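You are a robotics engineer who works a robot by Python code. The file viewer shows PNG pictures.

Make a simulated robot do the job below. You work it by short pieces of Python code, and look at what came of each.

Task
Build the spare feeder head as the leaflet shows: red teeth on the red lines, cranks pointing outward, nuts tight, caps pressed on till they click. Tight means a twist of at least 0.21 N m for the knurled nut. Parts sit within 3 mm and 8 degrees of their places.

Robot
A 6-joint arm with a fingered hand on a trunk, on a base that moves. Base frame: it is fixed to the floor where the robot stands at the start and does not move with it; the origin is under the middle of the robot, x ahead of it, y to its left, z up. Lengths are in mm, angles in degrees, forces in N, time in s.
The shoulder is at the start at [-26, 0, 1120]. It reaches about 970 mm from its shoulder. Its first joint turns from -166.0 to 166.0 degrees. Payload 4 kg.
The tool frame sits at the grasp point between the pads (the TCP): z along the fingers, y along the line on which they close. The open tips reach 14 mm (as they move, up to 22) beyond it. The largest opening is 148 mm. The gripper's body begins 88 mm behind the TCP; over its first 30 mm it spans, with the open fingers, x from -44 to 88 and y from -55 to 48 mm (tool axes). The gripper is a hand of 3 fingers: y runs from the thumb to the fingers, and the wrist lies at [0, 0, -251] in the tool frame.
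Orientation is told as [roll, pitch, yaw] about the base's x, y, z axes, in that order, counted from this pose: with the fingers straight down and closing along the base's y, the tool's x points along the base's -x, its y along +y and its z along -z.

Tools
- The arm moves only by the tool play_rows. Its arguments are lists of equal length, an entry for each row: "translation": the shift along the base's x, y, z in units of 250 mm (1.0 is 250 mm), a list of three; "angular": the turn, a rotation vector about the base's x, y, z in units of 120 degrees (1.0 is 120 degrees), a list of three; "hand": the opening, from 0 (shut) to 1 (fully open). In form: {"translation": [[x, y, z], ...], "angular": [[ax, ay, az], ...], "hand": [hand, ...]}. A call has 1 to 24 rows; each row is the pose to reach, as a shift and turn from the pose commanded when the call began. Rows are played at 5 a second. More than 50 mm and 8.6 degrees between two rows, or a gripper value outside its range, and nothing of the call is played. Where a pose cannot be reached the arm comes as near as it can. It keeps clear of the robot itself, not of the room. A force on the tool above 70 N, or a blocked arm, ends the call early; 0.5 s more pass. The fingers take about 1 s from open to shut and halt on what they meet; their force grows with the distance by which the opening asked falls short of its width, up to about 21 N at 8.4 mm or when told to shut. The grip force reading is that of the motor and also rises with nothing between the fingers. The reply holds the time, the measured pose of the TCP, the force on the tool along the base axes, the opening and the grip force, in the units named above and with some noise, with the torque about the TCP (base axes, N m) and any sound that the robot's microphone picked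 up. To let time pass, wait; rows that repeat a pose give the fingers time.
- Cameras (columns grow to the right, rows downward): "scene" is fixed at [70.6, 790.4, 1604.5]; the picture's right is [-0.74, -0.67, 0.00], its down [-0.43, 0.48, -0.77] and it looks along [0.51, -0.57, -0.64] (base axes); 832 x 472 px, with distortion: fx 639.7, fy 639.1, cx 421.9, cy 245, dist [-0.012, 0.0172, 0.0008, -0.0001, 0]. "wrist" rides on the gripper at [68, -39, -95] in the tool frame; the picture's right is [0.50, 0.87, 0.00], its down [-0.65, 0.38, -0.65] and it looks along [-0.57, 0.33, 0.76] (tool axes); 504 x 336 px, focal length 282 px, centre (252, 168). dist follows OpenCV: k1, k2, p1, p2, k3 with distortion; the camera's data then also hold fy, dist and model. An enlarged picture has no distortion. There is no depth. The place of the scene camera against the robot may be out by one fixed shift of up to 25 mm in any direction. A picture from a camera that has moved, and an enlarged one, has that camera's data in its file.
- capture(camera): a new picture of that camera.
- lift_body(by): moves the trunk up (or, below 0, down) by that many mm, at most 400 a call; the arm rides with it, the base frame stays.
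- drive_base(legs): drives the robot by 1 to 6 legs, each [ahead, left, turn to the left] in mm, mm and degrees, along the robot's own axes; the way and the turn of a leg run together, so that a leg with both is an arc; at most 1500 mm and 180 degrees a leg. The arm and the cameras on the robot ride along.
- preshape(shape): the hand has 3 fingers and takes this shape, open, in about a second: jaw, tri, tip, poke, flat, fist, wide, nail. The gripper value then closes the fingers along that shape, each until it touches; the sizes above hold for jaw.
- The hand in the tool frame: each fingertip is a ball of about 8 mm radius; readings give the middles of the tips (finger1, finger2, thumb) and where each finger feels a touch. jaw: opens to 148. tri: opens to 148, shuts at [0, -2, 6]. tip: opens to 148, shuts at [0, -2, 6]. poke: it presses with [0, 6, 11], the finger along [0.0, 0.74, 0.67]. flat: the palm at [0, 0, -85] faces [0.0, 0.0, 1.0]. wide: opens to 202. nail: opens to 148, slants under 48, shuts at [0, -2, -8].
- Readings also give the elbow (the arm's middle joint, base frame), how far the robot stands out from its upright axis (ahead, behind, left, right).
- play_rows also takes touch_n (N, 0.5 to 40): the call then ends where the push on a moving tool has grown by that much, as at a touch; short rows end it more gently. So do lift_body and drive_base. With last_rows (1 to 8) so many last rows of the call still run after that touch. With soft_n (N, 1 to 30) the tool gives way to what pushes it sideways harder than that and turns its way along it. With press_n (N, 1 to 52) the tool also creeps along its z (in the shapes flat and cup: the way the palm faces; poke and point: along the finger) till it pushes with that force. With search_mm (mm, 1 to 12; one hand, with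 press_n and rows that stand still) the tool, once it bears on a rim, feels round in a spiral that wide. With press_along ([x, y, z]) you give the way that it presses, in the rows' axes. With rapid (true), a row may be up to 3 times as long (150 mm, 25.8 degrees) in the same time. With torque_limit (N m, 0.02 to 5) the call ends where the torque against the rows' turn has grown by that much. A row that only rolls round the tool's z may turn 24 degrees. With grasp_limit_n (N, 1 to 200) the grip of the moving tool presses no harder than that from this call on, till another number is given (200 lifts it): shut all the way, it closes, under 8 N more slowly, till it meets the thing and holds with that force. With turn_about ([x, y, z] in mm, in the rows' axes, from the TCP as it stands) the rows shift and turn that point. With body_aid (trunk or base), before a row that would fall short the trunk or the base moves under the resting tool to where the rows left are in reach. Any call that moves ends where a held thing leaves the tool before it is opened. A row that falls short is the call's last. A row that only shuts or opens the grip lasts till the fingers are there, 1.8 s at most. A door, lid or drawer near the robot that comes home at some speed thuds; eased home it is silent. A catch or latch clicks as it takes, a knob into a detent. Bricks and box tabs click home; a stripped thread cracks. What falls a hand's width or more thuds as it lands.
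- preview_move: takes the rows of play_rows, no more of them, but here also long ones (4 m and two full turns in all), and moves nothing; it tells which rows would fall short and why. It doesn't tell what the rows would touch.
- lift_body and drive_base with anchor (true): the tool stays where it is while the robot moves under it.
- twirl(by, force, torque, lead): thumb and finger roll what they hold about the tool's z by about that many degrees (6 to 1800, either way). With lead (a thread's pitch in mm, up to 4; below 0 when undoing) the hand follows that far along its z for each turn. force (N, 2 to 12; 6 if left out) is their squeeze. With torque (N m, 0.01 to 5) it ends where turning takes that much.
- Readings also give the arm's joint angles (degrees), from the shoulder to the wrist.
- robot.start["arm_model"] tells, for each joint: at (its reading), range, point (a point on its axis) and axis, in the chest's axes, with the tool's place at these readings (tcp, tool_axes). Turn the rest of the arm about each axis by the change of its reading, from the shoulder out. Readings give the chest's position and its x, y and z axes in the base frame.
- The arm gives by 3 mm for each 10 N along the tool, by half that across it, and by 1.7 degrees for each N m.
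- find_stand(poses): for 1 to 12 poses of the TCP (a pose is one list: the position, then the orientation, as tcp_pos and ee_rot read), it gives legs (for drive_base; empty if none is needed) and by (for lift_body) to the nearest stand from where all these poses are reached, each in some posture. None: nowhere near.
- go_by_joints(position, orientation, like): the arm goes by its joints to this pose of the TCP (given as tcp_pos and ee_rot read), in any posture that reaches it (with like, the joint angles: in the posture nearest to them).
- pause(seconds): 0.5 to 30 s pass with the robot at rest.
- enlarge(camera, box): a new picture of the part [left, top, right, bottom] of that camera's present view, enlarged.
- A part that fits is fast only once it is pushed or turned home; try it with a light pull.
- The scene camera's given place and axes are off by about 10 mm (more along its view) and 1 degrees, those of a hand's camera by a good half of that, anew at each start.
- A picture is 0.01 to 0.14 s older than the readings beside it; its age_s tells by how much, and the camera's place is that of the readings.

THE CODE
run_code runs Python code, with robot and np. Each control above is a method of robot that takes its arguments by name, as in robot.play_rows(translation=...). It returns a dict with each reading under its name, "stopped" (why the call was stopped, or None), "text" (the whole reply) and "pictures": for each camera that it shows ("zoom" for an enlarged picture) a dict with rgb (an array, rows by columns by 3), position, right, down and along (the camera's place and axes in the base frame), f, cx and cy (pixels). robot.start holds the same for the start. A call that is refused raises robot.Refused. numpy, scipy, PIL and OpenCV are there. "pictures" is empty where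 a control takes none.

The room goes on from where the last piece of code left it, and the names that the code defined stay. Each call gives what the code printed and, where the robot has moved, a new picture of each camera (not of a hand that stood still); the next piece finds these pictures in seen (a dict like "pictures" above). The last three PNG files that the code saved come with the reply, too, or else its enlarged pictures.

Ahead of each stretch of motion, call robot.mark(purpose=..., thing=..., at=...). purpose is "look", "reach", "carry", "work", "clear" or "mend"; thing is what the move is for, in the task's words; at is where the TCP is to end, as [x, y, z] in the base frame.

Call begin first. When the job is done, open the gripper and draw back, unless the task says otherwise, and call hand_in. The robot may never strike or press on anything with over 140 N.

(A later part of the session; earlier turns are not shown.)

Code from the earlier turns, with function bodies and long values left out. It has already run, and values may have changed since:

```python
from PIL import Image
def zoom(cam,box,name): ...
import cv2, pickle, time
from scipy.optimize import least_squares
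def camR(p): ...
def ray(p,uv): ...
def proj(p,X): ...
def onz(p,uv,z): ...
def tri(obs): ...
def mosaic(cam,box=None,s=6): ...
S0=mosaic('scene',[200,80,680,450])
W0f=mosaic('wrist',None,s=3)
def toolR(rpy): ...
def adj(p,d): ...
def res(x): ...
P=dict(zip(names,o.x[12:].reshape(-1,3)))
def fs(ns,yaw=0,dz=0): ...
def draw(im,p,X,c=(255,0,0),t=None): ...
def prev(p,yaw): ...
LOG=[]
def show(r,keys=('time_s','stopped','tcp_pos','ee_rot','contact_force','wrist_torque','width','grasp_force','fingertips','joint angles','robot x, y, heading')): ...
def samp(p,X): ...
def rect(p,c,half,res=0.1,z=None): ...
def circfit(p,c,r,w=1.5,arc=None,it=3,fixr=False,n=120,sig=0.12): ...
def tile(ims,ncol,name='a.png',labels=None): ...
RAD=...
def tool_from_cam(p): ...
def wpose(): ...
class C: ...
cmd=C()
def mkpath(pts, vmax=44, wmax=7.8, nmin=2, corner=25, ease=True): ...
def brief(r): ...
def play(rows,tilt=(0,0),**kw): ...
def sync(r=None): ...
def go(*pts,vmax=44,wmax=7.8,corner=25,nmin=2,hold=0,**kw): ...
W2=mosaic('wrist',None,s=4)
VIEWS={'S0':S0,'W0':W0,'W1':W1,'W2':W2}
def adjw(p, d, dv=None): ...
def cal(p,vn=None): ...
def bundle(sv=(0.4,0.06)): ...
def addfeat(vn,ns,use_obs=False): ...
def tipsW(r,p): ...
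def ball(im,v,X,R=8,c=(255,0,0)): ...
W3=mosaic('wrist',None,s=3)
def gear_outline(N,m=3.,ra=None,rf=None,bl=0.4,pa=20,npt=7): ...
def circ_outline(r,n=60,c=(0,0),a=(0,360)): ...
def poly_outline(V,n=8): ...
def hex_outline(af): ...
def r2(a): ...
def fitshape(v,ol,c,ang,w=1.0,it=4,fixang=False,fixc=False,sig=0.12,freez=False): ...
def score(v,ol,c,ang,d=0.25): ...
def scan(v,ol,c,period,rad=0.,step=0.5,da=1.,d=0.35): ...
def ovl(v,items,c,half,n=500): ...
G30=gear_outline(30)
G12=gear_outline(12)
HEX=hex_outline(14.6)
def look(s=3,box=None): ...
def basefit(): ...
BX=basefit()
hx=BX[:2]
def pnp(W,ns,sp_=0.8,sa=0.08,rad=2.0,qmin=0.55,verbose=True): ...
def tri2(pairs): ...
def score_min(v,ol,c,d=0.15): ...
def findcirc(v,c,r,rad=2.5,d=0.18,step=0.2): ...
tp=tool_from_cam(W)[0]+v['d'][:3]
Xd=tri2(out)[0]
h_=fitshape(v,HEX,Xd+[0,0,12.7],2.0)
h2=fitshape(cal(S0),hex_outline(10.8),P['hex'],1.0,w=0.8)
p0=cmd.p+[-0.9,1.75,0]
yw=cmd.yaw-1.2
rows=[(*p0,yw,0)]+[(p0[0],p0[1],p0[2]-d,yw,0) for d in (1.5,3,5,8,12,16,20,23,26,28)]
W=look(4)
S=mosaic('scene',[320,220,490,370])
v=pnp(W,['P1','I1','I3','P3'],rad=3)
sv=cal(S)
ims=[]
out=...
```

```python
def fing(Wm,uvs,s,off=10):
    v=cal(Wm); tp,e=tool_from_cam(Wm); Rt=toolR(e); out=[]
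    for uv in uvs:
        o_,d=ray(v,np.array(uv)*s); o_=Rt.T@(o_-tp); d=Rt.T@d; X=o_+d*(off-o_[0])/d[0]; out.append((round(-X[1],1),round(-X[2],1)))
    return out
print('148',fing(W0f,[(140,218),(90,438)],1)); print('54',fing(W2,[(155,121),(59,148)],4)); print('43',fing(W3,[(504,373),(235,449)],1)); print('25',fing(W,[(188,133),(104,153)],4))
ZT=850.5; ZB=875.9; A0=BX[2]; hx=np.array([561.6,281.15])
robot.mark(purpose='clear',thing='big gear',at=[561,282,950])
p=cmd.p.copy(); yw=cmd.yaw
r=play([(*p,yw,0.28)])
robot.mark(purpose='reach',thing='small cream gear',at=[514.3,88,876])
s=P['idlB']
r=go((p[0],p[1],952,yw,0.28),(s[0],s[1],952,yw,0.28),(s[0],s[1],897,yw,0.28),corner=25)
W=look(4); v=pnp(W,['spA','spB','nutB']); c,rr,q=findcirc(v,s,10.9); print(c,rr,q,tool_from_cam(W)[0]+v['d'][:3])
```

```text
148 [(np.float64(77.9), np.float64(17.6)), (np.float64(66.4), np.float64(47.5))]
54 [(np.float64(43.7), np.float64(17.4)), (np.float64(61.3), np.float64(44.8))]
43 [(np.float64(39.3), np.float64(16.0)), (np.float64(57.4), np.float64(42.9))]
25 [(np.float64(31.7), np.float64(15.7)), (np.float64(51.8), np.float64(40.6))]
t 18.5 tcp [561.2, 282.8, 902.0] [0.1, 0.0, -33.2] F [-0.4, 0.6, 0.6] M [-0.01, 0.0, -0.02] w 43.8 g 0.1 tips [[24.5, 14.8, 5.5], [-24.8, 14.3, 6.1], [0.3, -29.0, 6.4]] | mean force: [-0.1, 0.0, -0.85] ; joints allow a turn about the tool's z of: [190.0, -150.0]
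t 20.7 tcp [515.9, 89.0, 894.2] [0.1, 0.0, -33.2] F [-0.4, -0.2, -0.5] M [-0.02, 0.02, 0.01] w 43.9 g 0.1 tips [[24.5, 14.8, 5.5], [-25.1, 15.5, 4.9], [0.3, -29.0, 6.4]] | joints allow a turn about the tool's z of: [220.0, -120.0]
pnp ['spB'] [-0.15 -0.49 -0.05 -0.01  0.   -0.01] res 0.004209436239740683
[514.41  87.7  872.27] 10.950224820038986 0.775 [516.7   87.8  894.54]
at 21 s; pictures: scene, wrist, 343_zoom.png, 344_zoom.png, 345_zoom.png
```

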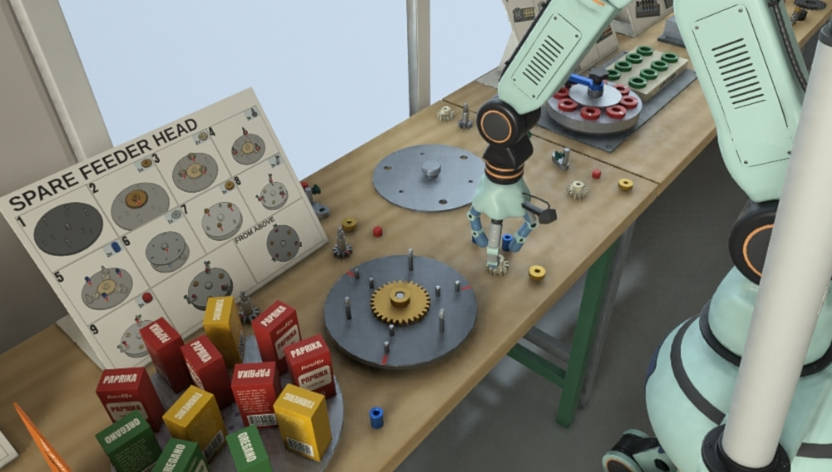

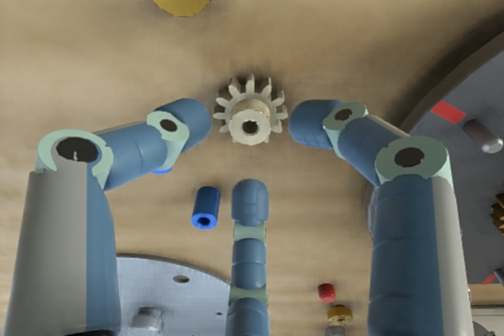

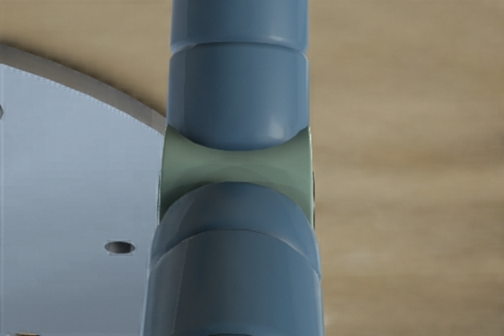

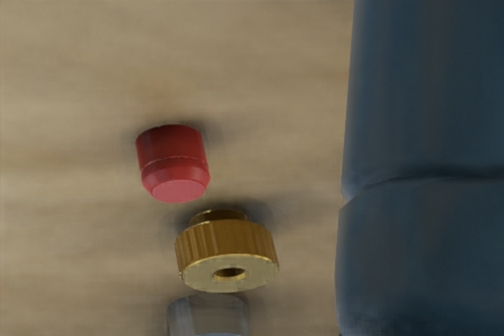

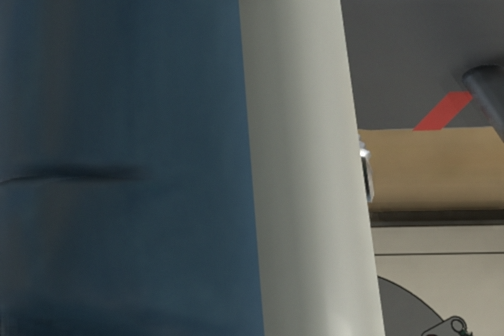

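```python
def fix(W=None,v=None,r=None):
    # set my idea of the pose from the readings (and the located camera)
    r=r or LOG[-1]; tp,e=tool_from_cam(W if W is not None else wpose())
    if v is not None and v.get('n',0)>=2: cmd.p=tp+v['d'][:3]
    else: cmd.p=0.5*(tp+np.array(r['tcp_pos'])+[0.4,-0.2,-0.2])
    cmd.yaw=cmd.yaw+(0.5*(e[2]+r['ee_rot'][2] if abs(e[2]-r['ee_rot'][2])<5 else 2*e[2])-cmd.yaw+180)%360-180
    return cmd.p,e
_pnp=pnp
def pnp(W,ns,**k):
    k.setdefault('rad',3); q=_pnp(W,ns,**k); q['n']=sum(float(l.split()[-1])>=0.55 for l in q['dbg'][1]); return q
def near(s=5,box=(170,60,340,220)): return look(s,list(box))
def save(im,name='a.png'): Image.fromarray(np.ascontiguousarray(im)).save(name)
fix(W,v); print(cmd.p)
r=go((514.4,87.9,875.6,yw,0.28),vmax=14)
W=near(); v=cal(W); tp,e=tool_from_cam(W); c,rr,q=findcirc(v,np.array([tp[0],tp[1],872.27]),10.9); print(tp,c-tp,rr,q)
if q>0.5 and np.linalg.norm((c-tp)[:2])<2.5:
    r=play([(*cmd.p,cmd.yaw,0.0)],grasp_limit_n=12)
    W=near(); v=cal(W); tp,e=tool_from_cam(W); c,rr,q=findcirc(v,np.array([tp[0],tp[1],872.27]),10.9); print(tp,e,c-tp,rr,q)
    c2,a=scan(v,G12,np.array([c[0],c[1],860.5]),30,1.0,0.5,1); f_=fitshape(v,G12,c2,a); print(f_)
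save(W['rgb'])
```

```text
[516.58  88.54 894.29]
t 21.6 tcp [513.4, 86.8, 876.5] [0.1, 0.0, -33.2] F [0.2, -0.8, 1.2] M [0.0, 0.0, 0.01] w 43.9 g 0.0 tips [[24.5, 14.8, 5.5], [-25.1, 15.5, 4.9], [0.3, -29.0, 6.4]] | joints allow a turn about the tool's z of: [220.0, -120.0]
[514.27  88.43 877.21] [-0.27  0.9  -4.94] 10.974228104062103 0.7
t 23.6 tcp [513.7, 86.9, 876.8] [0.1, 0.0, -33.2] F [0.8, -0.4, 0.2] M [-0.02, -0.01, -0.01] w 19.8 g 12.1 tips [[13.0, 6.9, 4.8], [-14.8, 9.8, 5.6], [-0.7, -16.1, 4.9]] | mean force: [0.02, 0.19, 0.3] ; touch: [[8.1, 4.1, 5.4], [-12.3, 4.8, 5.1], [-1.3, -10.8, 5.4]] ; joints allow a turn about the tool's z of: [220.0, -120.0]
[514.56  88.44 877.48] [  0.09  -0.02 -33.25] [ 2.7  -1.1  -5.21] 10.872541971772256 0.4083333333333333
(array([516.95,  87.27, 860.5 ]), np.float64(23.012613751195943), np.float64(0.30952380952380953), np.float64(-0.15081388393489348), np.float64(1.0000000020645528))
at 24 s; pictures: scene, wrist, a.png
```

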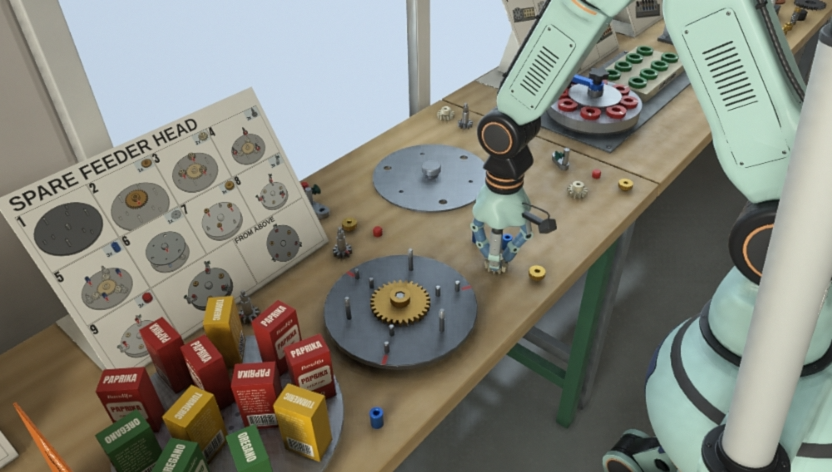

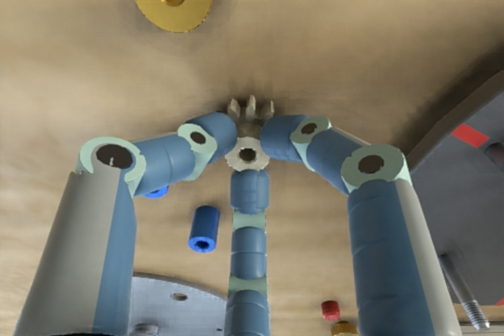

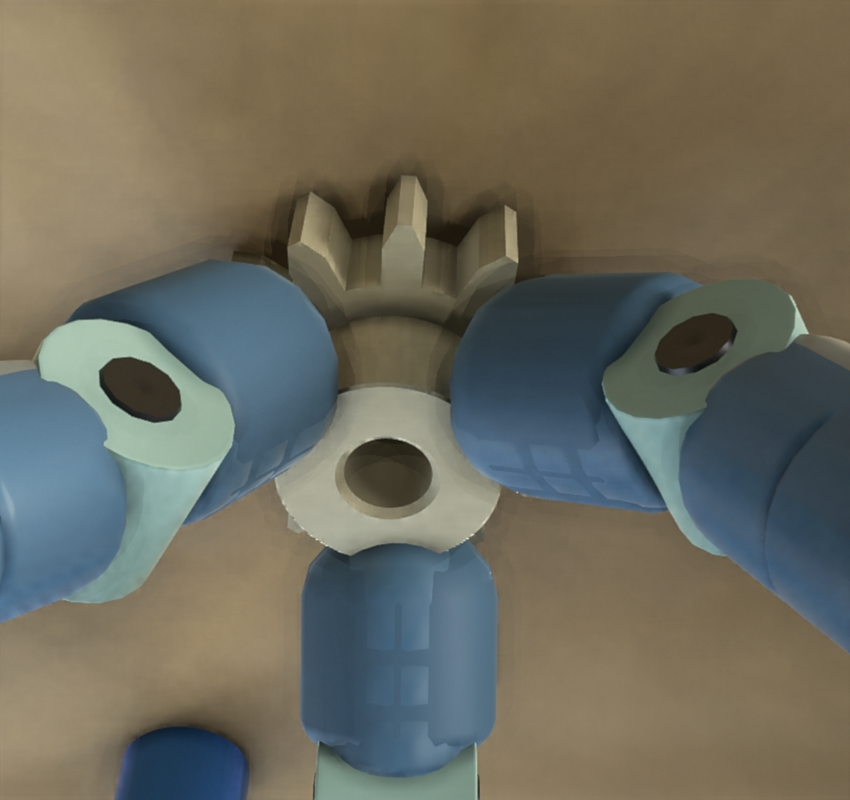

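```python
for n,(rr,a) in {'P1':(96.2,240),'P2':(96.2,0),'P3':(96.2,120),'I1':(63.05,240),'I2':(63.05,0),'I3':(63.05,120),'T1':(83.67,300),'T2':(83.67,60),'T3':(83.67,180)}.items(): print(n,P[n],end='; ')
fix(W); off=np.array([2.6,-1.1]); dy=53.0; y0=cmd.yaw; yw=y0+dy; t=P['I1'][:2]-r2(dy)@off
robot.mark(purpose='carry',thing='small cream gear',at=[t[0],t[1],902])
p=cmd.p.copy()
r=go((p[0],p[1],925,y0+5,0),(t[0],t[1],945,yw,0),(t[0],t[1],924.5,yw,0),corner=20)
def meas_idler(pins,box,z_off=16.6,ph=16):
    global W,S,v,sv
    W=look(4); S=mosaic('scene',box); v=pnp(W,pins); sv=cal(S); tp=tool_from_cam(W)[0]+v['d'][:3]; out=[];ims=[];top=[]
    c1,rr,q=findcirc(v,np.array([tp[0],tp[1],tp[2]-z_off+11.8]),10.9,rad=4); print('top W',c1,rr,q)
    for vv in (v,sv):
        c,a=scan(vv,G12,np.array([c1[0],c1[1],tp[2]-z_off]),(ph-8,ph+8),2.5,0.5,1.5); f_=fitshape(vv,G12,c,a,w=0.7); print(f_[:4]); out.append((vv,f_[0])); ims.append(ovl(vv,[(G12,f_[0],f_[1]),(circ_outline(10.9),c1,0)],f_[0],28))
    X,e=tri2(out); print('tool',tp,'disc',X,e,'top at that z',onz(v,proj(v,c1),X[2]+11.8))
    tile(ims+[cv2.resize(S['rgb'],None,fx=500/max(S['rgb'].shape),fy=500/max(S['rgb'].shape))],3); return X,tp
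X,tp=meas_idler(['P1','P2','P3','I2','I3','T1','T2','T3'],[380,220,490,330]); print(P['I1'])
```

```text
P1 [514.93 196.88 894.85]; P2 [657.7  282.72 894.85]; P3 [511.96 363.51 894.85]; I1 [531.01 225.93 894.85]; I2 [624.61 282.11 894.85]; I3 [529.05 335.12 894.85]; T1 [604.62 209.46 920.12]; T2 [601.96 354.34 920.12]; T3 [477.8  279.73 920.12]; t 25.8 tcp [526.2, 225.0, 925.0] [-0.3, 0.0, 19.5] F [0.6, 0.1, -0.8] M [0.03, 0.04, -0.02] w 20.0 g 8.6 tips [[13.0, 6.9, 4.8], [-15.8, 8.3, 4.7], [-0.7, -16.1, 4.9]] | touch: [[6.7, 5.0, 4.2], [-11.7, 4.5, 5.4], [-1.0, -10.8, 5.3]] ; joints allow a turn about the tool's z of: [250.0, -90.0]
pnp ['P1', 'P2', 'I2', 'I3', 'T1', 'T2'] [ 1.   -1.19 -0.22  0.   -0.   -0.02] res 0.2209415306979281
top W [530.23 225.04 919.87] 10.872258406836885 0.44166666666666665
(array([529.57, 224.34, 908.07]), np.float64(15.042156698277916), np.float64(0.36904761904761907), np.float64(-0.18479394523328663))
(array([528.3 , 227.49, 908.07]), np.float64(14.800951667629109), np.float64(0.25595238095238093), np.float64(-0.1213885487906095))
tool [527.78 224.37 924.67] disc [530.35 225.46 905.65] [np.float64(0.35037733135664145), np.float64(0.3503773313565705)] top at that z [531.53 226.44 917.45]
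[531.01 225.93 894.85]
at 26 s; pictures: scene, wrist, a.png
```

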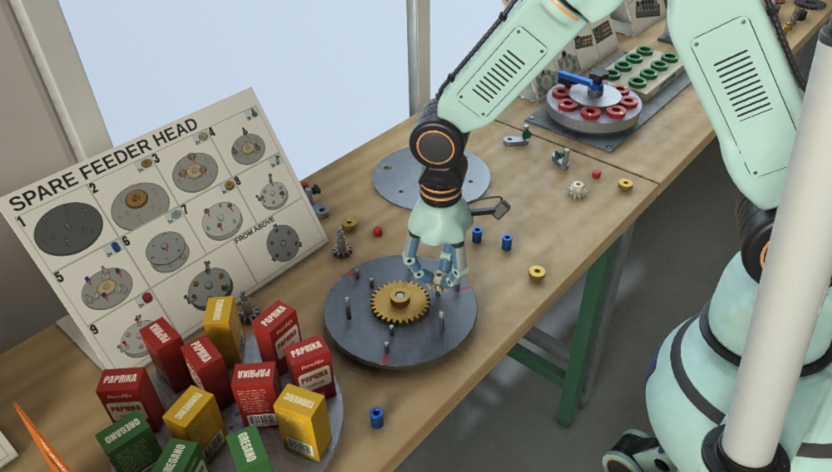

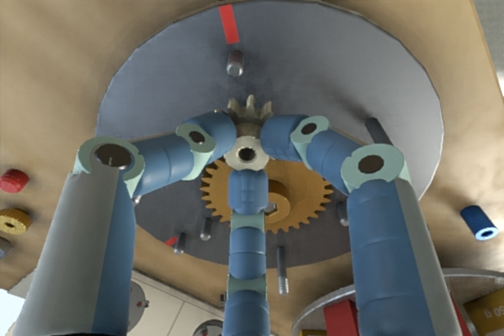

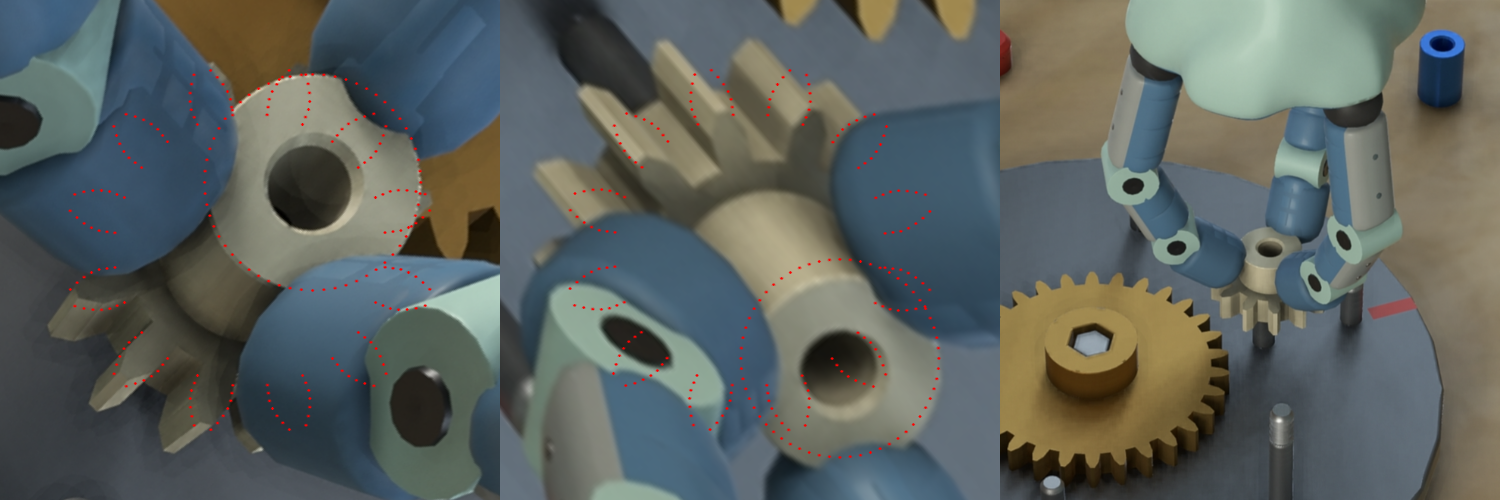

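```python
def comb(*ols): return np.vstack([o_[0] for o_ in ols]),np.vstack([o_[1] for o_ in ols])
def scanxy(v,ol,c,ang=0,rad=3,step=0.25,d=0.18):
    pts,nr=ol; pts=pts@r2(ang).T; nr=nr@r2(ang).T; g=np.arange(-rad,rad+1e-6,step); DX,DY=np.meshgrid(g,g); O=np.stack([DX.ravel(),DY.ravel()],1)+c[:2]
    def S_(s): 
        Q=O[:,None,:]+(pts+s*nr)[None]; return samp(v,np.concatenate([Q,np.full(Q.shape[:2]+(1,),c[2])],-1))
    sc=np.log(np.linalg.norm(S_(d)-S_(-d),axis=2)+2).mean(1); b=O[sc.argmax()]; return np.array([b[0],b[1],c[2]]),sc.max()
def fit2(views,ol,c,ang=0,rad=3,fixang=True,w=0.45):
    # the same flat outline in several views -> its 3D centre
    c=np.array(c,float)
    for it in range(2):
        out=[];qs=[]
        for vv in views:
            cc,_=scanxy(vv,ol,c,ang,rad if it==0 else 0.5); f_=fitshape(vv,ol,cc,ang,w=w,fixang=fixang,sig=0.08); out.append((vv,f_[0])); qs.append((round(f_[1],2),round(f_[2],2),round(f_[3],2)))
        c,e=tri2(out)
    return c,np.round(e,2),qs
IDT=comb(circ_outline(10.9,60),circ_outline(5.2,40))
c,e,qs=fit2([v,sv],IDT,[530.3,225,920]); print(c,e,qs)
ims=[]
for vv in (v,sv):
    f_=fitshape(vv,G12,c-[0,0,11.8],15,w=0.6,fixc=True); print(f_[:4]); ims.append(ovl(vv,[(G12,f_[0],f_[1]),(IDT,c,0)],f_[0],28,700))
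tile(ims,2)
```

```text
[529.68 224.25 921.25] [0.05 0.05] [(np.float64(-0.0), np.float64(0.51), np.float64(-0.22)), (np.float64(0.0), np.float64(0.48), np.float64(-0.33))]
(array([529.68, 224.25, 909.45]), np.float64(14.723190435324215), np.float64(0.30952380952380953), np.float64(-0.3297650610850811))
(array([529.68, 224.25, 909.45]), np.float64(15.415083863068027), np.float64(0.34523809523809523), np.float64(-0.23637793691626746))
at 26 s; pictures: a.png
```

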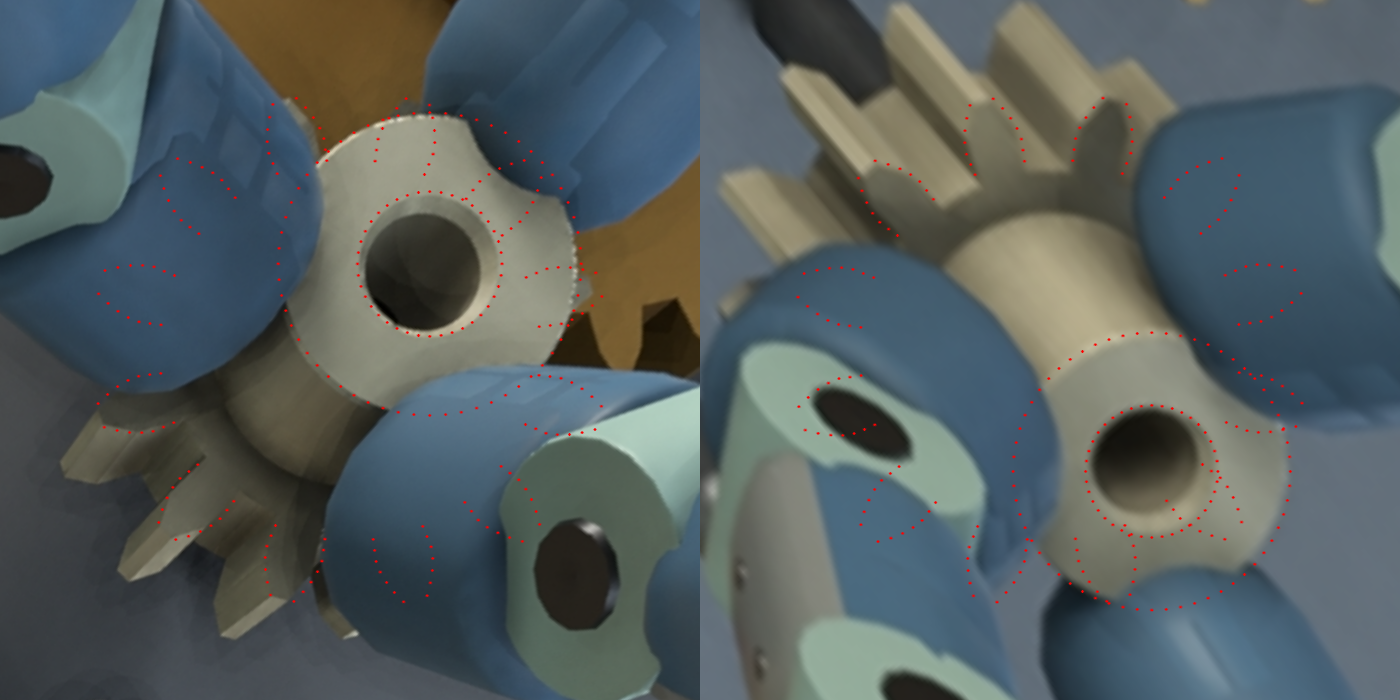

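```python
def insert(dxy,dyaw,depth,first=3.0,touch=5,hand=0,step=4.0,**kw):
    p0=cmd.p+[dxy[0],dxy[1],0]; yw=cmd.yaw+dyaw
    ds=[first*0.4]+list(np.linspace(first,depth,max(2,int(np.ceil((depth-first)/step))+1)))
    z0=LOG[-1]['tcp_pos'][2]
    r=play([(p0[0],p0[1],p0[2]-d,yw,hand) for d in ds],touch_n=touch,**kw); print('went down',round(z0-r['tcp_pos'][2],1)); return r
r=insert((1.3,1.7),1.0,27,touch=5)
W=look(4); S=mosaic('scene',[380,240,490,330]); v=pnp(W,['P1','P2','I2','I3','T1','T2']); sv=cal(S)
print(fit2([v,sv],IDT,[*P['I1'][:2],898])); save(S['rgb'])
```

```text
t 28.1 tcp [528.0, 226.5, 902.0] [-0.2, 0.0, 20.6] F [-2.1, 1.8, 1.3] M [0.04, -0.03, 0.02] w 20.3 g 12.3 tips [[13.0, 6.9, 4.8], [-15.8, 8.3, 4.7], [-0.7, -16.1, 4.9]] | touch: [[7.1, 4.9, 4.7], [-12.5, 5.5, 5.6], [-1.4, -10.3, 6.2]] ; joints allow a turn about the tool's z of: [250.0, -90.0] ; stopped in row 8: the force on the tool changed by as much as was asked; the commanded pose now lies on the row's line, as far along as the tool got
went down 23.0
pnp ['P1', 'P2', 'I2', 'T2'] [ 0.32 -3.04  0.19 -0.01  0.05  0.02] res 0.06102038858830383
(array([531.27, 225.52, 897.89]), array([0.1, 0.1]), [(np.float64(0.0), np.float64(0.54), np.float64(-0.15)), (np.float64(-0.0), np.float64(0.52), np.float64(-0.22))])
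at 28 s; pictures: scene, wrist, a.png
```

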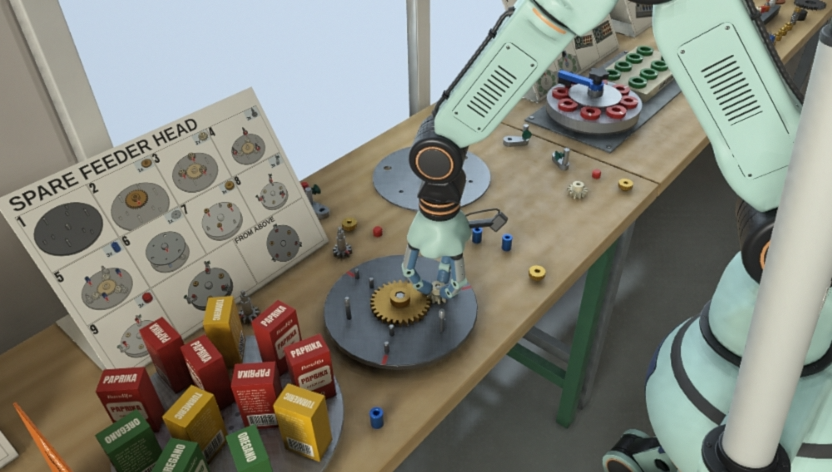

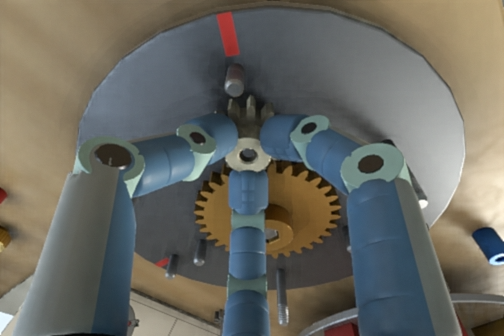

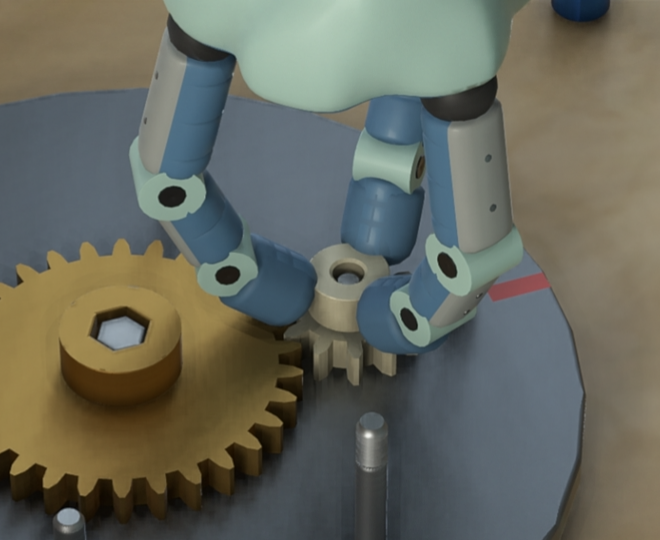

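```python
Wbox1=(W,v)
def release(thing,h,zup):
    robot.mark(purpose='clear',thing=thing,at=[float(cmd.p[0]),float(cmd.p[1]),float(zup)])
    r=play([(*cmd.p,cmd.yaw,h)]); fix(); return r
def hover_meas(ol,c,refs=(),ang=0,rad=3.5,s=4,box=None):
    global W,v
    W=look(s,box); v=pnp(W,list(refs)) if refs else cal(W); tp=tool_from_cam(W)[0]+(v['d'][:3] if refs else 0)
    cc,_=scanxy(v,ol,np.array(c,float),ang,rad); f_=fitshape(v,ol,cc,ang,w=0.45,fixang=True,sig=0.08)
    print('seen at',f_[0],'q',round(f_[2],2),'map',np.array(c),'tool',tp,'reading',LOG[-1]['tcp_pos']); return f_[0],f_[2],tp
IDT=comb(circ_outline(10.75,60),circ_outline(5.2,40))
release('small cream gear',0.25,945)
s=P['idlA']; robot.mark(purpose='reach',thing='second cream gear',at=[s[0],s[1],875])
p=cmd.p.copy(); yw=25
r=go((p[0],p[1],950,cmd.yaw,0.25),(s[0],s[1],945,yw,0.25),(s[0],s[1],896,yw,0.25),corner=30)
c,q,tp=hover_meas(IDT,s,['H1','h1','H2','h2','H3','h3','spA','spB']); save(W['rgb'])
```

```text
t 29.4 tcp [529.2, 225.4, 901.6] [-0.2, 0.0, 20.6] F [0.8, 0.8, 1.5] M [0.03, -0.02, -0.03] w 37.3 g 0.1 tips [[23.0, 13.2, 6.2], [-23.1, 13.2, 5.9], [0.5, -25.7, 5.6]] | mean force: [-0.45, 0.79, 1.08] ; joints allow a turn about the tool's z of: [250.0, -90.0]
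t 32.4 tcp [525.3, -196.1, 896.6] [0.2, 0.0, 25.0] F [0.4, 1.1, 0.3] M [-0.01, 0.0, -0.02] w 37.3 g 0.0 tips [[23.0, 13.2, 6.2], [-23.1, 13.2, 5.9], [0.5, -25.7, 5.6]] | joints allow a turn about the tool's z of: [320.0, -20.0]
pnp ['h1', 'H2', 'h2', 'spB'] [-0.31 -0.09  0.51 -0.01  0.   -0.  ] res 0.17589946993531758
seen at [ 525.46 -195.1   872.25] q 0.5 map [ 525.41 -195.27  872.25] tool [ 525.75 -194.23  896.83] reading [525.3, -196.1, 896.6]
at 32 s; pictures: scene, wrist
```

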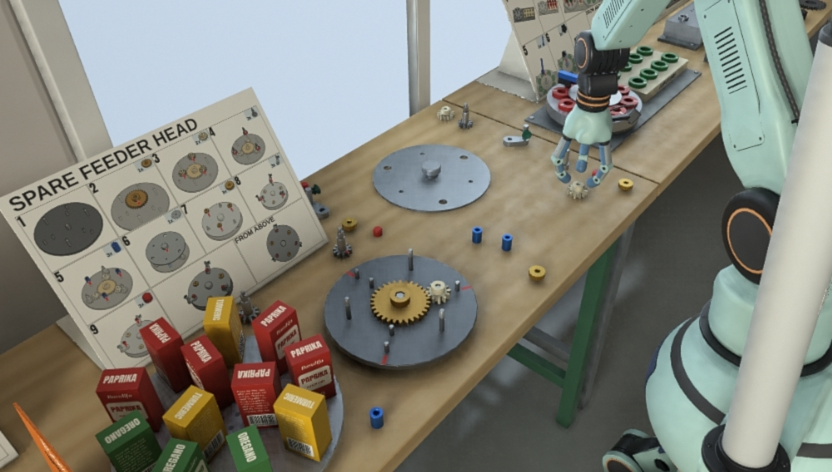

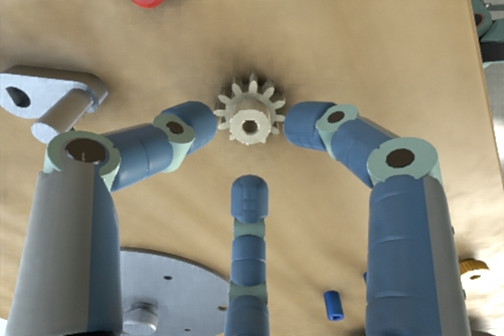

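```python
def down_close(c,z,ol,lim=12,tol=2.5,ang=0,vmax=14,qmin=0.35):
    global W,v
    r=go((c[0],c[1],z,cmd.yaw,cmd.hand),vmax=vmax)
    W=near(); v=cal(W); tp,e=tool_from_cam(W); cc,_=scanxy(v,ol,np.array([tp[0],tp[1],c[2]]),ang,3.5); f_=fitshape(v,ol,cc,ang,w=0.45,fixang=True,sig=0.08)
    print('before closing: tool',tp,'offset',f_[0]-tp,'q',round(f_[2],2))
    if f_[2]<qmin or np.linalg.norm((f_[0]-tp)[:2])>tol: save(W['rgb']); print('NOT CLOSED'); return None
    r=play([(*cmd.p,cmd.yaw,0.0)],grasp_limit_n=lim)
    W=near(); v=cal(W); tp,e=tool_from_cam(W); cc,_=scanxy(v,ol,np.array([tp[0],tp[1],c[2]]),ang,4); f_=fitshape(v,ol,cc,ang,w=0.45,fixang=True,sig=0.08)
    print('closed: tool',tp,e,'offset',f_[0]-tp,'q',round(f_[2],2)); save(W['rgb'])
    return f_[0],tp,e
cmd.p=0.5*(tp+np.array(LOG[-1]['tcp_pos']))
g=down_close(c,875.0,IDT)
if g is not None:
    c2,a=scan(v,G12,g[0]-[0,0,11.8],(8,32),0.5,0.5,0.5); f_=fitshape(v,G12,c2,a,w=0.6); print(f_); save(ovl(v,[(G12,f_[0],f_[1]),(IDT,g[0],0)],f_[0],28,600))
```

```text
t 33.4 tcp [523.6, -194.7, 875.6] [0.1, 0.0, 25.0] F [-0.6, 0.2, 0.7] M [-0.02, -0.05, 0.02] w 37.3 g 0.1 tips [[23.0, 13.2, 6.2], [-23.1, 13.2, 5.9], [0.5, -25.7, 5.6]] | joints allow a turn about the tool's z of: [320.0, -20.0]
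before closing: tool [ 524.8  -195.06  874.46] offset [ 1.03 -1.74 -2.22] q 0.64
t 34.7 tcp [523.5, -194.7, 875.6] [0.2, 0.0, 25.0] F [0.3, 0.0, 0.3] M [-0.02, 0.03, -0.02] w 19.8 g 12.1 tips [[12.6, 7.6, 4.8], [-14.2, 9.1, 4.2], [-0.3, -16.8, 4.8]] | mean force: [-0.22, -0.1, 0.13] ; touch: [[7.3, 4.8, 4.6], [-9.7, 5.2, 5.2], [-1.0, -11.6, 5.5]] ; joints allow a turn about the tool's z of: [320.0, -20.0]
closed: tool [ 524.71 -194.97  874.56] [ 0.05 -0.02 24.95] offset [ 1.82 -0.7  -2.31] q 0.49
(array([ 526.36, -195.46,  860.45]), np.float64(20.028298852657873), np.float64(0.3333333333333333), np.float64(-0.177961616304063), np.float64(1.000000014870954))
at 35 s; pictures: scene, wrist, a.png
```

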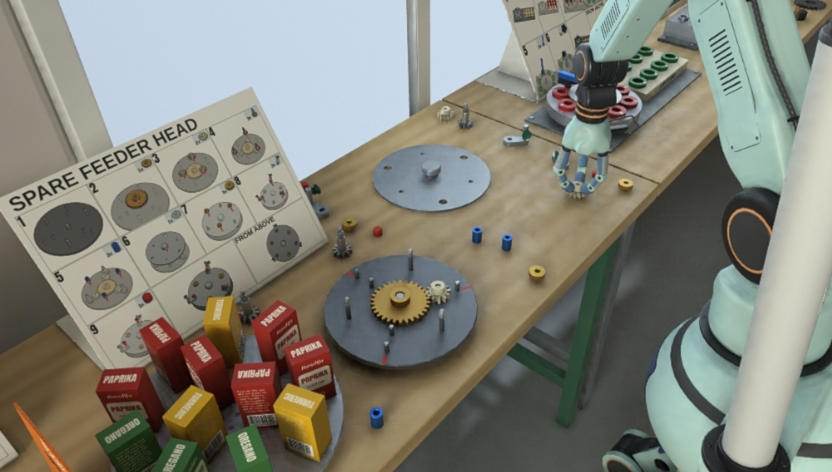

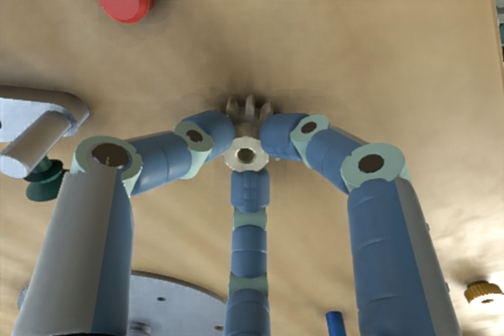

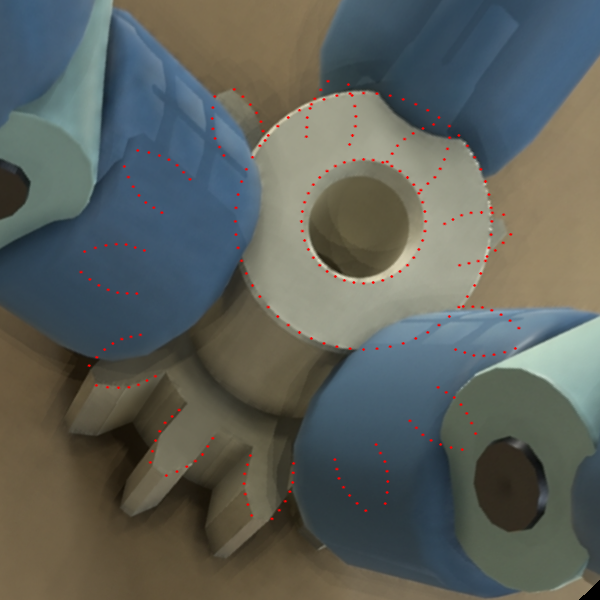

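```python
def carry(thing,target,off,dy,zcarry,zhover,zfinal,via=None,corner=25):
    y0=cmd.yaw; yw=y0+dy; t=np.array(target[:2])-r2(dy)@np.array(off[:2]); p=cmd.p.copy()
    robot.mark(purpose='carry',thing=thing,at=[float(t[0]),float(t[1]),float(zfinal)])
    pts=[(p[0],p[1],zcarry,y0+np.clip(dy,-6,6)*0.5,0)]+(via or [])+[(t[0],t[1],max(zcarry,zhover),yw,0)]
    if zhover<zcarry: pts.append((t[0],t[1],zhover,yw,0))
    return go(*pts,corner=corner)
PINS=['P1','P2','P3','I1','I2','I3','T1','T2','T3']
def sbox(c,hw=42):
    uv=proj(cal(S0),np.array(c,float))/6+[200,80]; return [int(uv[0]-hw),int(uv[1]-hw),int(uv[0]+hw),int(uv[1]+hw*0.75)]
def meas_idl(pin,pins,dz=-2.7):
    global W,S,v,sv
    W=look(4); v=pnp(W,pins); tp=tool_from_cam(W)[0]+v['d'][:3]; S=mosaic('scene',sbox(tp)); sv=cal(S)
    c,e,qs=fit2([v,sv],IDT,[P[pin][0],P[pin][1],tp[2]+dz]); print('top',c,e,qs,'tool',tp); ims=[];ph=[]
    for vv in (v,sv):
        c2,a=scan(vv,G12,c-[0,0,11.8],(8,24),0,0.5,0.5); f_=fitshape(vv,G12,c2,a,w=0.6,fixc=True); ph.append(f_[1]); ims.append(ovl(vv,[(G12,f_[0],f_[1]),(IDT,c,0)],f_[0],28,500))
    tile(ims,2); print('phase',ph,'need',P[pin][:2]-c[:2],16-np.mean(ph),'depth',c[2]-897.8); return c,np.mean(ph)
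fix(W)
r=carry('second cream gear',P['I3'],g[0]-g[1],-3.8,957,923.5,900)
c,ph=meas_idl('I3',['P1','P2','P3','I2','T1','T2','T3'])
```

```text
t 38.3 tcp [527.9, 335.2, 920.5] [0.2, 0.0, 21.4] F [0.6, 0.5, -0.8] M [0.01, 0.0, -0.03] w 20.1 g 11.9 tips [[10.9, 6.8, 5.8], [-13.5, 7.9, 4.4], [-0.3, -16.8, 4.8]] | touch: [[7.0, 3.9, 5.4], [-10.6, 4.9, 5.3], [-0.6, -12.7, 5.8]] ; joints allow a turn about the tool's z of: [240.0, -100.0]
pnp ['P2', 'I2', 'T2'] [ 0.81 -2.39 -0.69 -0.07 -0.01  0.02] res 0.047886832739322926
top [532.08 333.43 918.36] [0.08 0.08] [(np.float64(0.0), np.float64(0.3), np.float64(-0.28)), (np.float64(0.0), np.float64(0.27), np.float64(-0.19))] tool [530.16 333.9  920.5 ]
phase [np.float64(16.426609820793594), np.float64(20.69796313976438)] need [-3.03  1.68] -2.562286480278985 depth 20.563279679657512
at 38 s; pictures: scene, wrist, a.png
```

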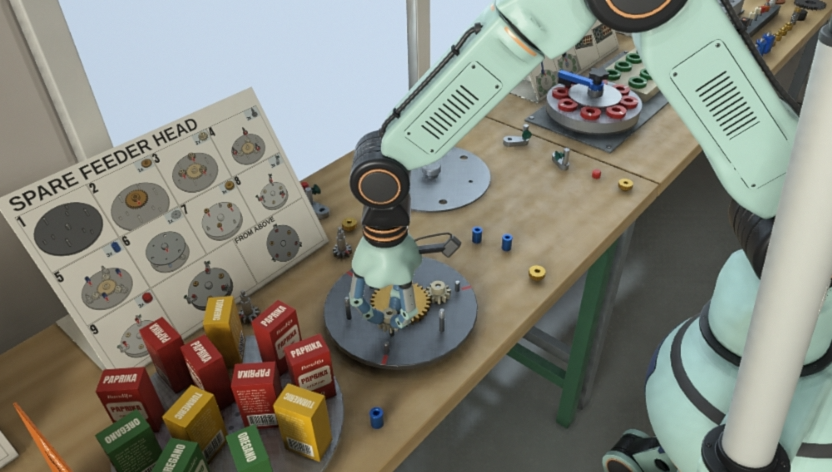

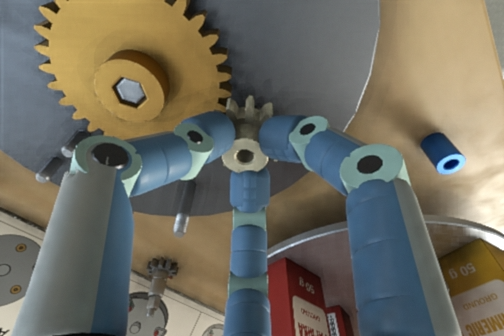

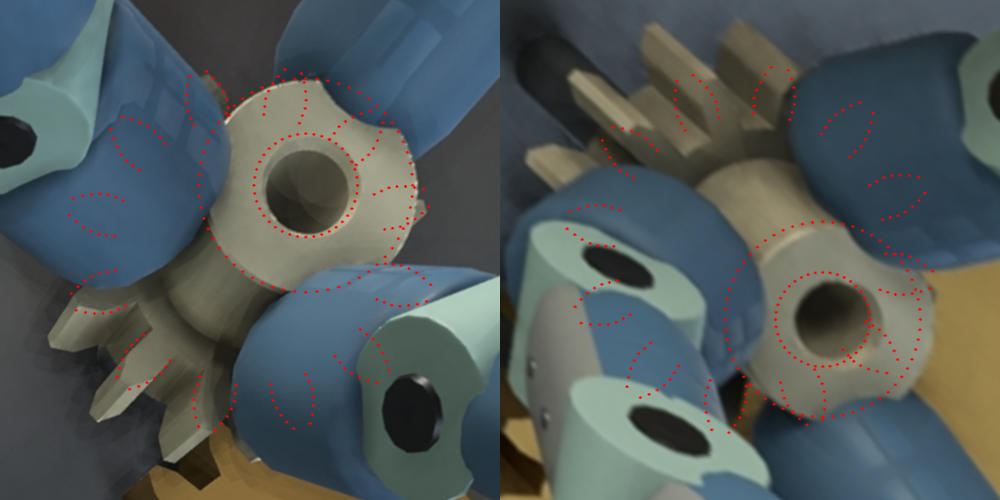

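```python
tp=tool_from_cam(W)[0]+v['d'][:3]
for vv in (v,sv): print(scanxy(vv,IDT,np.array([531,333,918.]),0,5,0.2))
c,e,qs=fit2([v,sv],IDT,[531.5,333,919],rad=5); print(c,e,qs)
ims=[]
for vv in (v,sv):
    c2,a=scan(vv,G12,c-[0,0,11.8],(8,24),0,0.5,0.5); f_=fitshape(vv,G12,c2,a,w=0.6,fixc=True); print(f_[:3]); ims.append(ovl(vv,[(G12,f_[0],f_[1]),(IDT,c,0)],f_[0],28,700))
tile(ims,2); tile(v['dbg'][0],7,'b.png',v['dbg'][1])
```

```text
(array([532.8, 333.4, 918. ]), np.float32(3.055578))
(array([534. , 332.4, 918. ]), np.float32(2.771683))
[532.94 333.16 918.83] [0.45 0.45] [(np.float64(-0.0), np.float64(0.41), np.float64(-0.2)), (np.float64(0.0), np.float64(0.51), np.float64(-0.22))]
(array([532.94, 333.16, 907.03]), np.float64(15.033678818182029), np.float64(0.17261904761904762))
(array([532.94, 333.16, 907.03]), np.float64(15.704533158701496), np.float64(0.25595238095238093))
at 38 s; pictures: a.png, b.png
```

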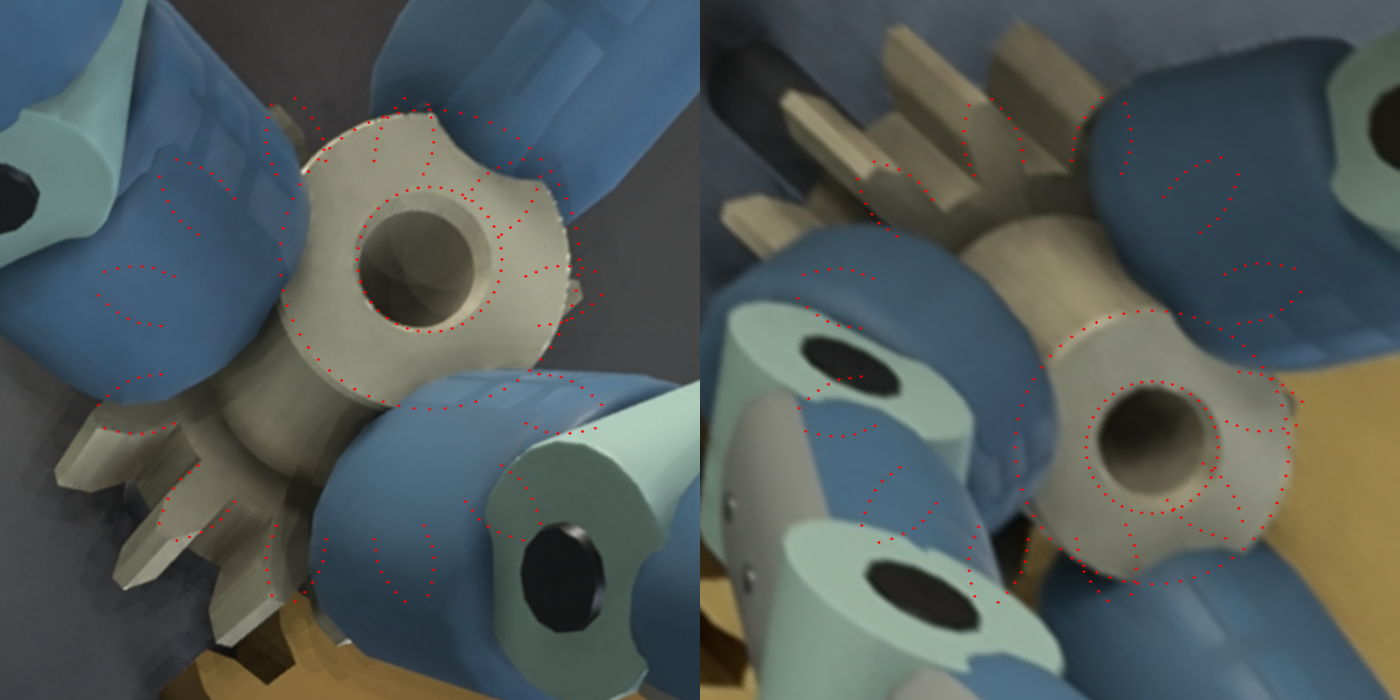

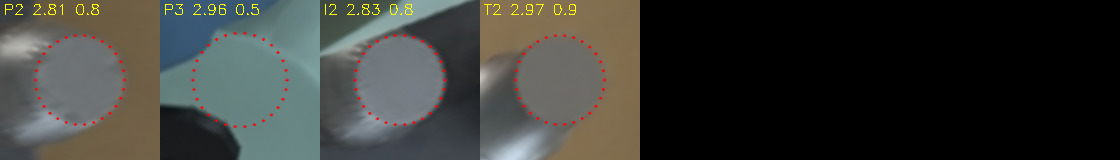

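```python
REF={}  # name -> (outline, centre, angle)
REF['sunG']=(G30,np.array([561.64,281.26,885.85]),1.03)
REF['sunH']=(comb(circ_outline(15.85,60),hex_outline(14.3)),np.array([561.64,281.26,898.3]),1.03)
def pnp(W,ns,sp_=1.0,sa=0.08,rad=3.0,verbose=True):
    v0=cal(W); d=np.zeros(6); h,w=W['rgb'].shape[:2]
    for it in range(2):
        v=adj(v0,d); obs=[]; ims=[];lab=[]
        for n in ns:
            ol,c0,ang=REF[n] if n in REF else (circ_outline(RAD[n],48),P[n],0)
            uv=proj(v,c0)
            if not(5<uv[0]<w-5 and 5<uv[1]<h-5): continue
            cc,_=scanxy(v,ol,c0,ang,rad if it==0 else 0.6,0.2); f_=fitshape(v,ol,cc,ang,w=0.4,fixang=True,sig=0.07)
            R_=np.abs(ol[0]).max(); ims.append(ovl(v,[(ol,f_[0],ang)],f_[0],R_*1.3+1.5,200)); lab.append(f'{n} {f_[3]:.2f} {f_[2]:.2f}')
            if (f_[2]>=0.4 if n in REF else (f_[2]>=0.62 and abs(f_[3])<0.15)): obs.append((n,proj(v,f_[0]),c0))
        f=lambda d:np.r_[np.concatenate([(onz(adj(v0,d),uv,c0[2])-c0)[:2]/0.08 for n,uv,c0 in obs]+[np.zeros(0)]),d[:3]/sp_,d[3:]/sa]
        o_=least_squares(f,d,loss='soft_l1'); d=o_.x
    if verbose: print('pnp',[o2[0] for o2 in obs],d,'res',np.round(np.abs(o_.fun[:-6]*0.08).reshape(-1,2).max(1),2) if obs else None)
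    q=adj(v0,d); q['dbg']=(ims,lab); q['d']=d; q['n']=len(obs); return q
Sb=mosaic('scene',[320,235,490,375]); svb=cal(Sb)
for n in ['P1','P3','T3','T1']: print(n,findcirc(svb,P[n],RAD[n],1.0)[0]-P[n])
print(fitshape(svb,G30,REF['sunG'][1],1.03)[:3])
v=pnp(W,['P2','I2','T2','sunG','sunH','spC']); tile(v['dbg'][0],7,'b.png',v['dbg'][1])
print(fit2([v,sv],IDT,[532.9,333,919],rad=2))
```

```text
P1 [-0.04  0.    0.  ]
P3 [-0.04  0.08  0.  ]
T3 [ 0.03 -0.07  0.  ]
T1 [ 0.25 -0.68  0.  ]
(array([561.66, 281.25, 885.85]), np.float64(1.1163876565136692), np.float64(0.48095238095238096))
pnp ['P2', 'I2', 'T2', 'sunG', 'sunH', 'spC'] [ 0.8  -2.49 -0.7  -0.02 -0.    0.01] res [0.04 0.07 0.08 0.13 0.17 0.03]
(array([532.94, 333.16, 918.84]), array([0.44, 0.44]), [(np.float64(0.0), np.float64(0.41), np.float64(-0.19)), (np.float64(-0.0), np.float64(0.51), np.float64(-0.22))])
at 38 s; pictures: b.png
```

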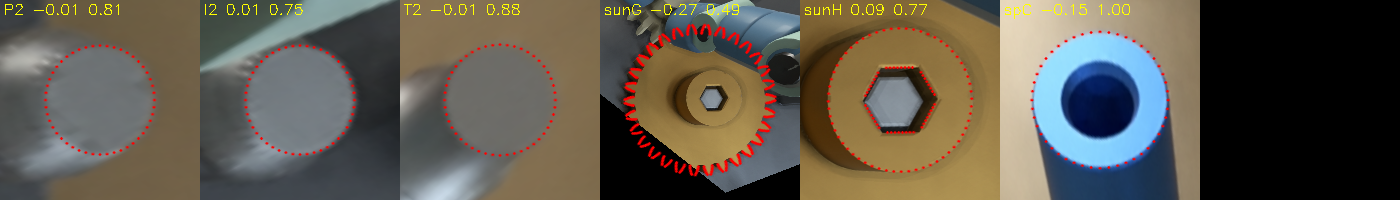

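```python
print(W['posstd'],tool_from_cam(W),tool_from_cam(wpose()))
def meas_idl(pin,pins,dz=-2.7,off=(0,0)):
    global W,S,v,sv
    W=look(4); v=pnp(W,pins); tp=tool_from_cam(W)[0]+v['d'][:3]; S=mosaic('scene',sbox(tp)); sv=cal(S)
    c,e,qs=fit2([v,sv],IDT,[tp[0]+off[0],tp[1]+off[1],tp[2]+dz],rad=4); print('top',c,e,qs,'tool',tp,W['posstd']); ims=[];ph=[]
    for vv in (v,sv):
        c2,a=scan(vv,G12,c-[0,0,11.8],(8,24),0,0.5,0.5); f_=fitshape(vv,G12,c2,a,w=0.6,fixc=True); ph.append(f_[1]); ims.append(ovl(vv,[(G12,f_[0],f_[1]),(IDT,c,0)],f_[0],28,600))
    tile(ims,2); print('phase',ph,'need',P[pin][:2]-c[:2],16-np.mean(ph),'depth',c[2]-897.8); return c,np.mean(ph)
c,ph=meas_idl('I3',['P2','I2','T2','sunG','sunH','spC'],off=(2,-0.7))
```

```text
[0. 0. 0.] (array([529.35, 336.29, 921.19]), array([ 0.17,  0.02, 21.3 ])) (array([529.35, 336.29, 921.19]), array([ 0.17,  0.02, 21.3 ]))
pnp ['P2', 'I2', 'T2', 'sunG', 'sunH'] [ 0.79 -2.48 -0.76 -0.04 -0.02  0.03] res [0.03 0.06 0.02 0.12 0.18]
top [532.95 333.14 918.81] [0.46 0.46] [(np.float64(0.0), np.float64(0.42), np.float64(-0.2)), (np.float64(0.0), np.float64(0.51), np.float64(-0.23))] tool [530.13 333.81 920.43] [0. 0. 0.]
phase [np.float64(15.553550037578406), np.float64(15.702832326981534)] need [-3.9   1.98] 0.37180881772003005 depth 21.006960852493194
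at 38 s; pictures: a.png
```

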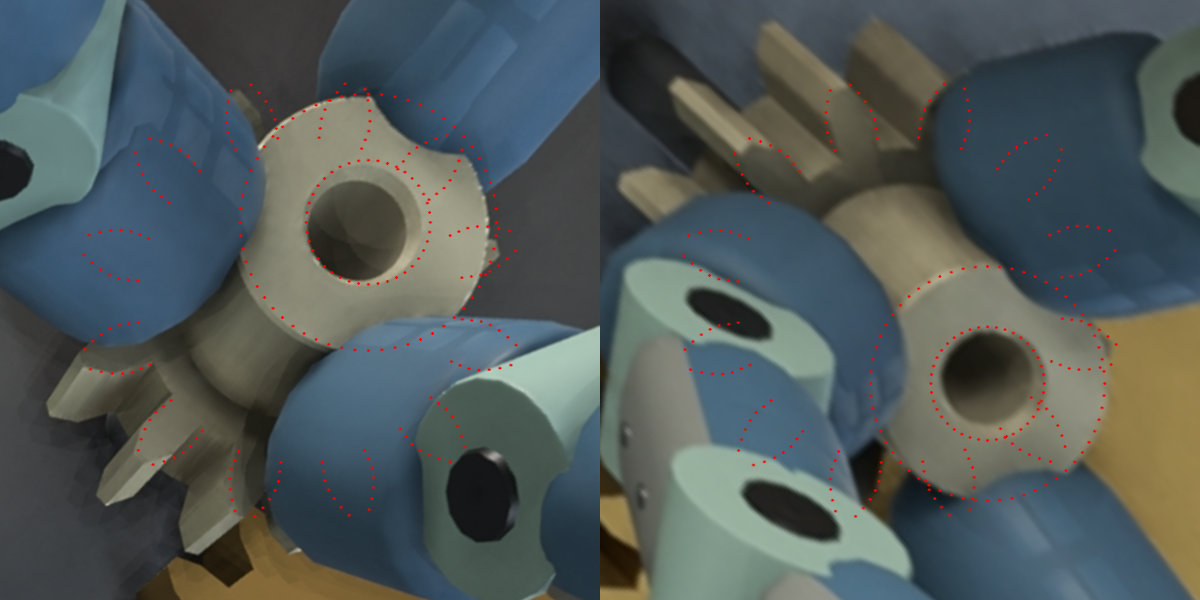

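```python
def settle(t=0.5):
    r=robot.pause(seconds=t); brief(r); return r
settle()
print(wpose()['age_s'],robot.capture(camera='scene')['pictures']['scene']['age_s'])
c,ph=meas_idl('I3',['P2','I2','T2','sunG','sunH','spC'],off=(2,-0.7))
```

```text
t 38.8 tcp [527.9, 334.9, 920.9] [0.3, 0.0, 21.4] F [-0.6, -0.6, 0.6] M [0.05, 0.02, -0.01] w 20.0 g 12.6 tips [[10.9, 6.8, 5.8], [-14.4, 8.2, 4.3], [-0.3, -16.8, 4.8]] | mean force: [-0.16, -0.06, -0.11] ; touch: [[5.8, 4.0, 3.9], [-11.4, 5.7, 4.8], [-0.5, -12.3, 5.0]]
0.031 0.085
pnp ['P2', 'I2', 'T2', 'sunG', 'sunH'] [ 0.83 -2.59 -0.64 -0.03 -0.02  0.04] res [0.02 0.05 0.01 0.14 0.18]
top [532.79 332.76 918.83] [0.04 0.04] [(np.float64(-0.0), np.float64(0.44), np.float64(-0.18)), (np.float64(0.0), np.float64(0.48), np.float64(-0.22))] tool [530.04 333.44 920.87] [0. 0. 0.]
phase [np.float64(13.79052575848473), np.float64(15.898713157303346)] need [-3.74  2.36] 1.1553805421059629 depth 21.034687328489326
at 39 s; pictures: scene, wrist, a.png
```

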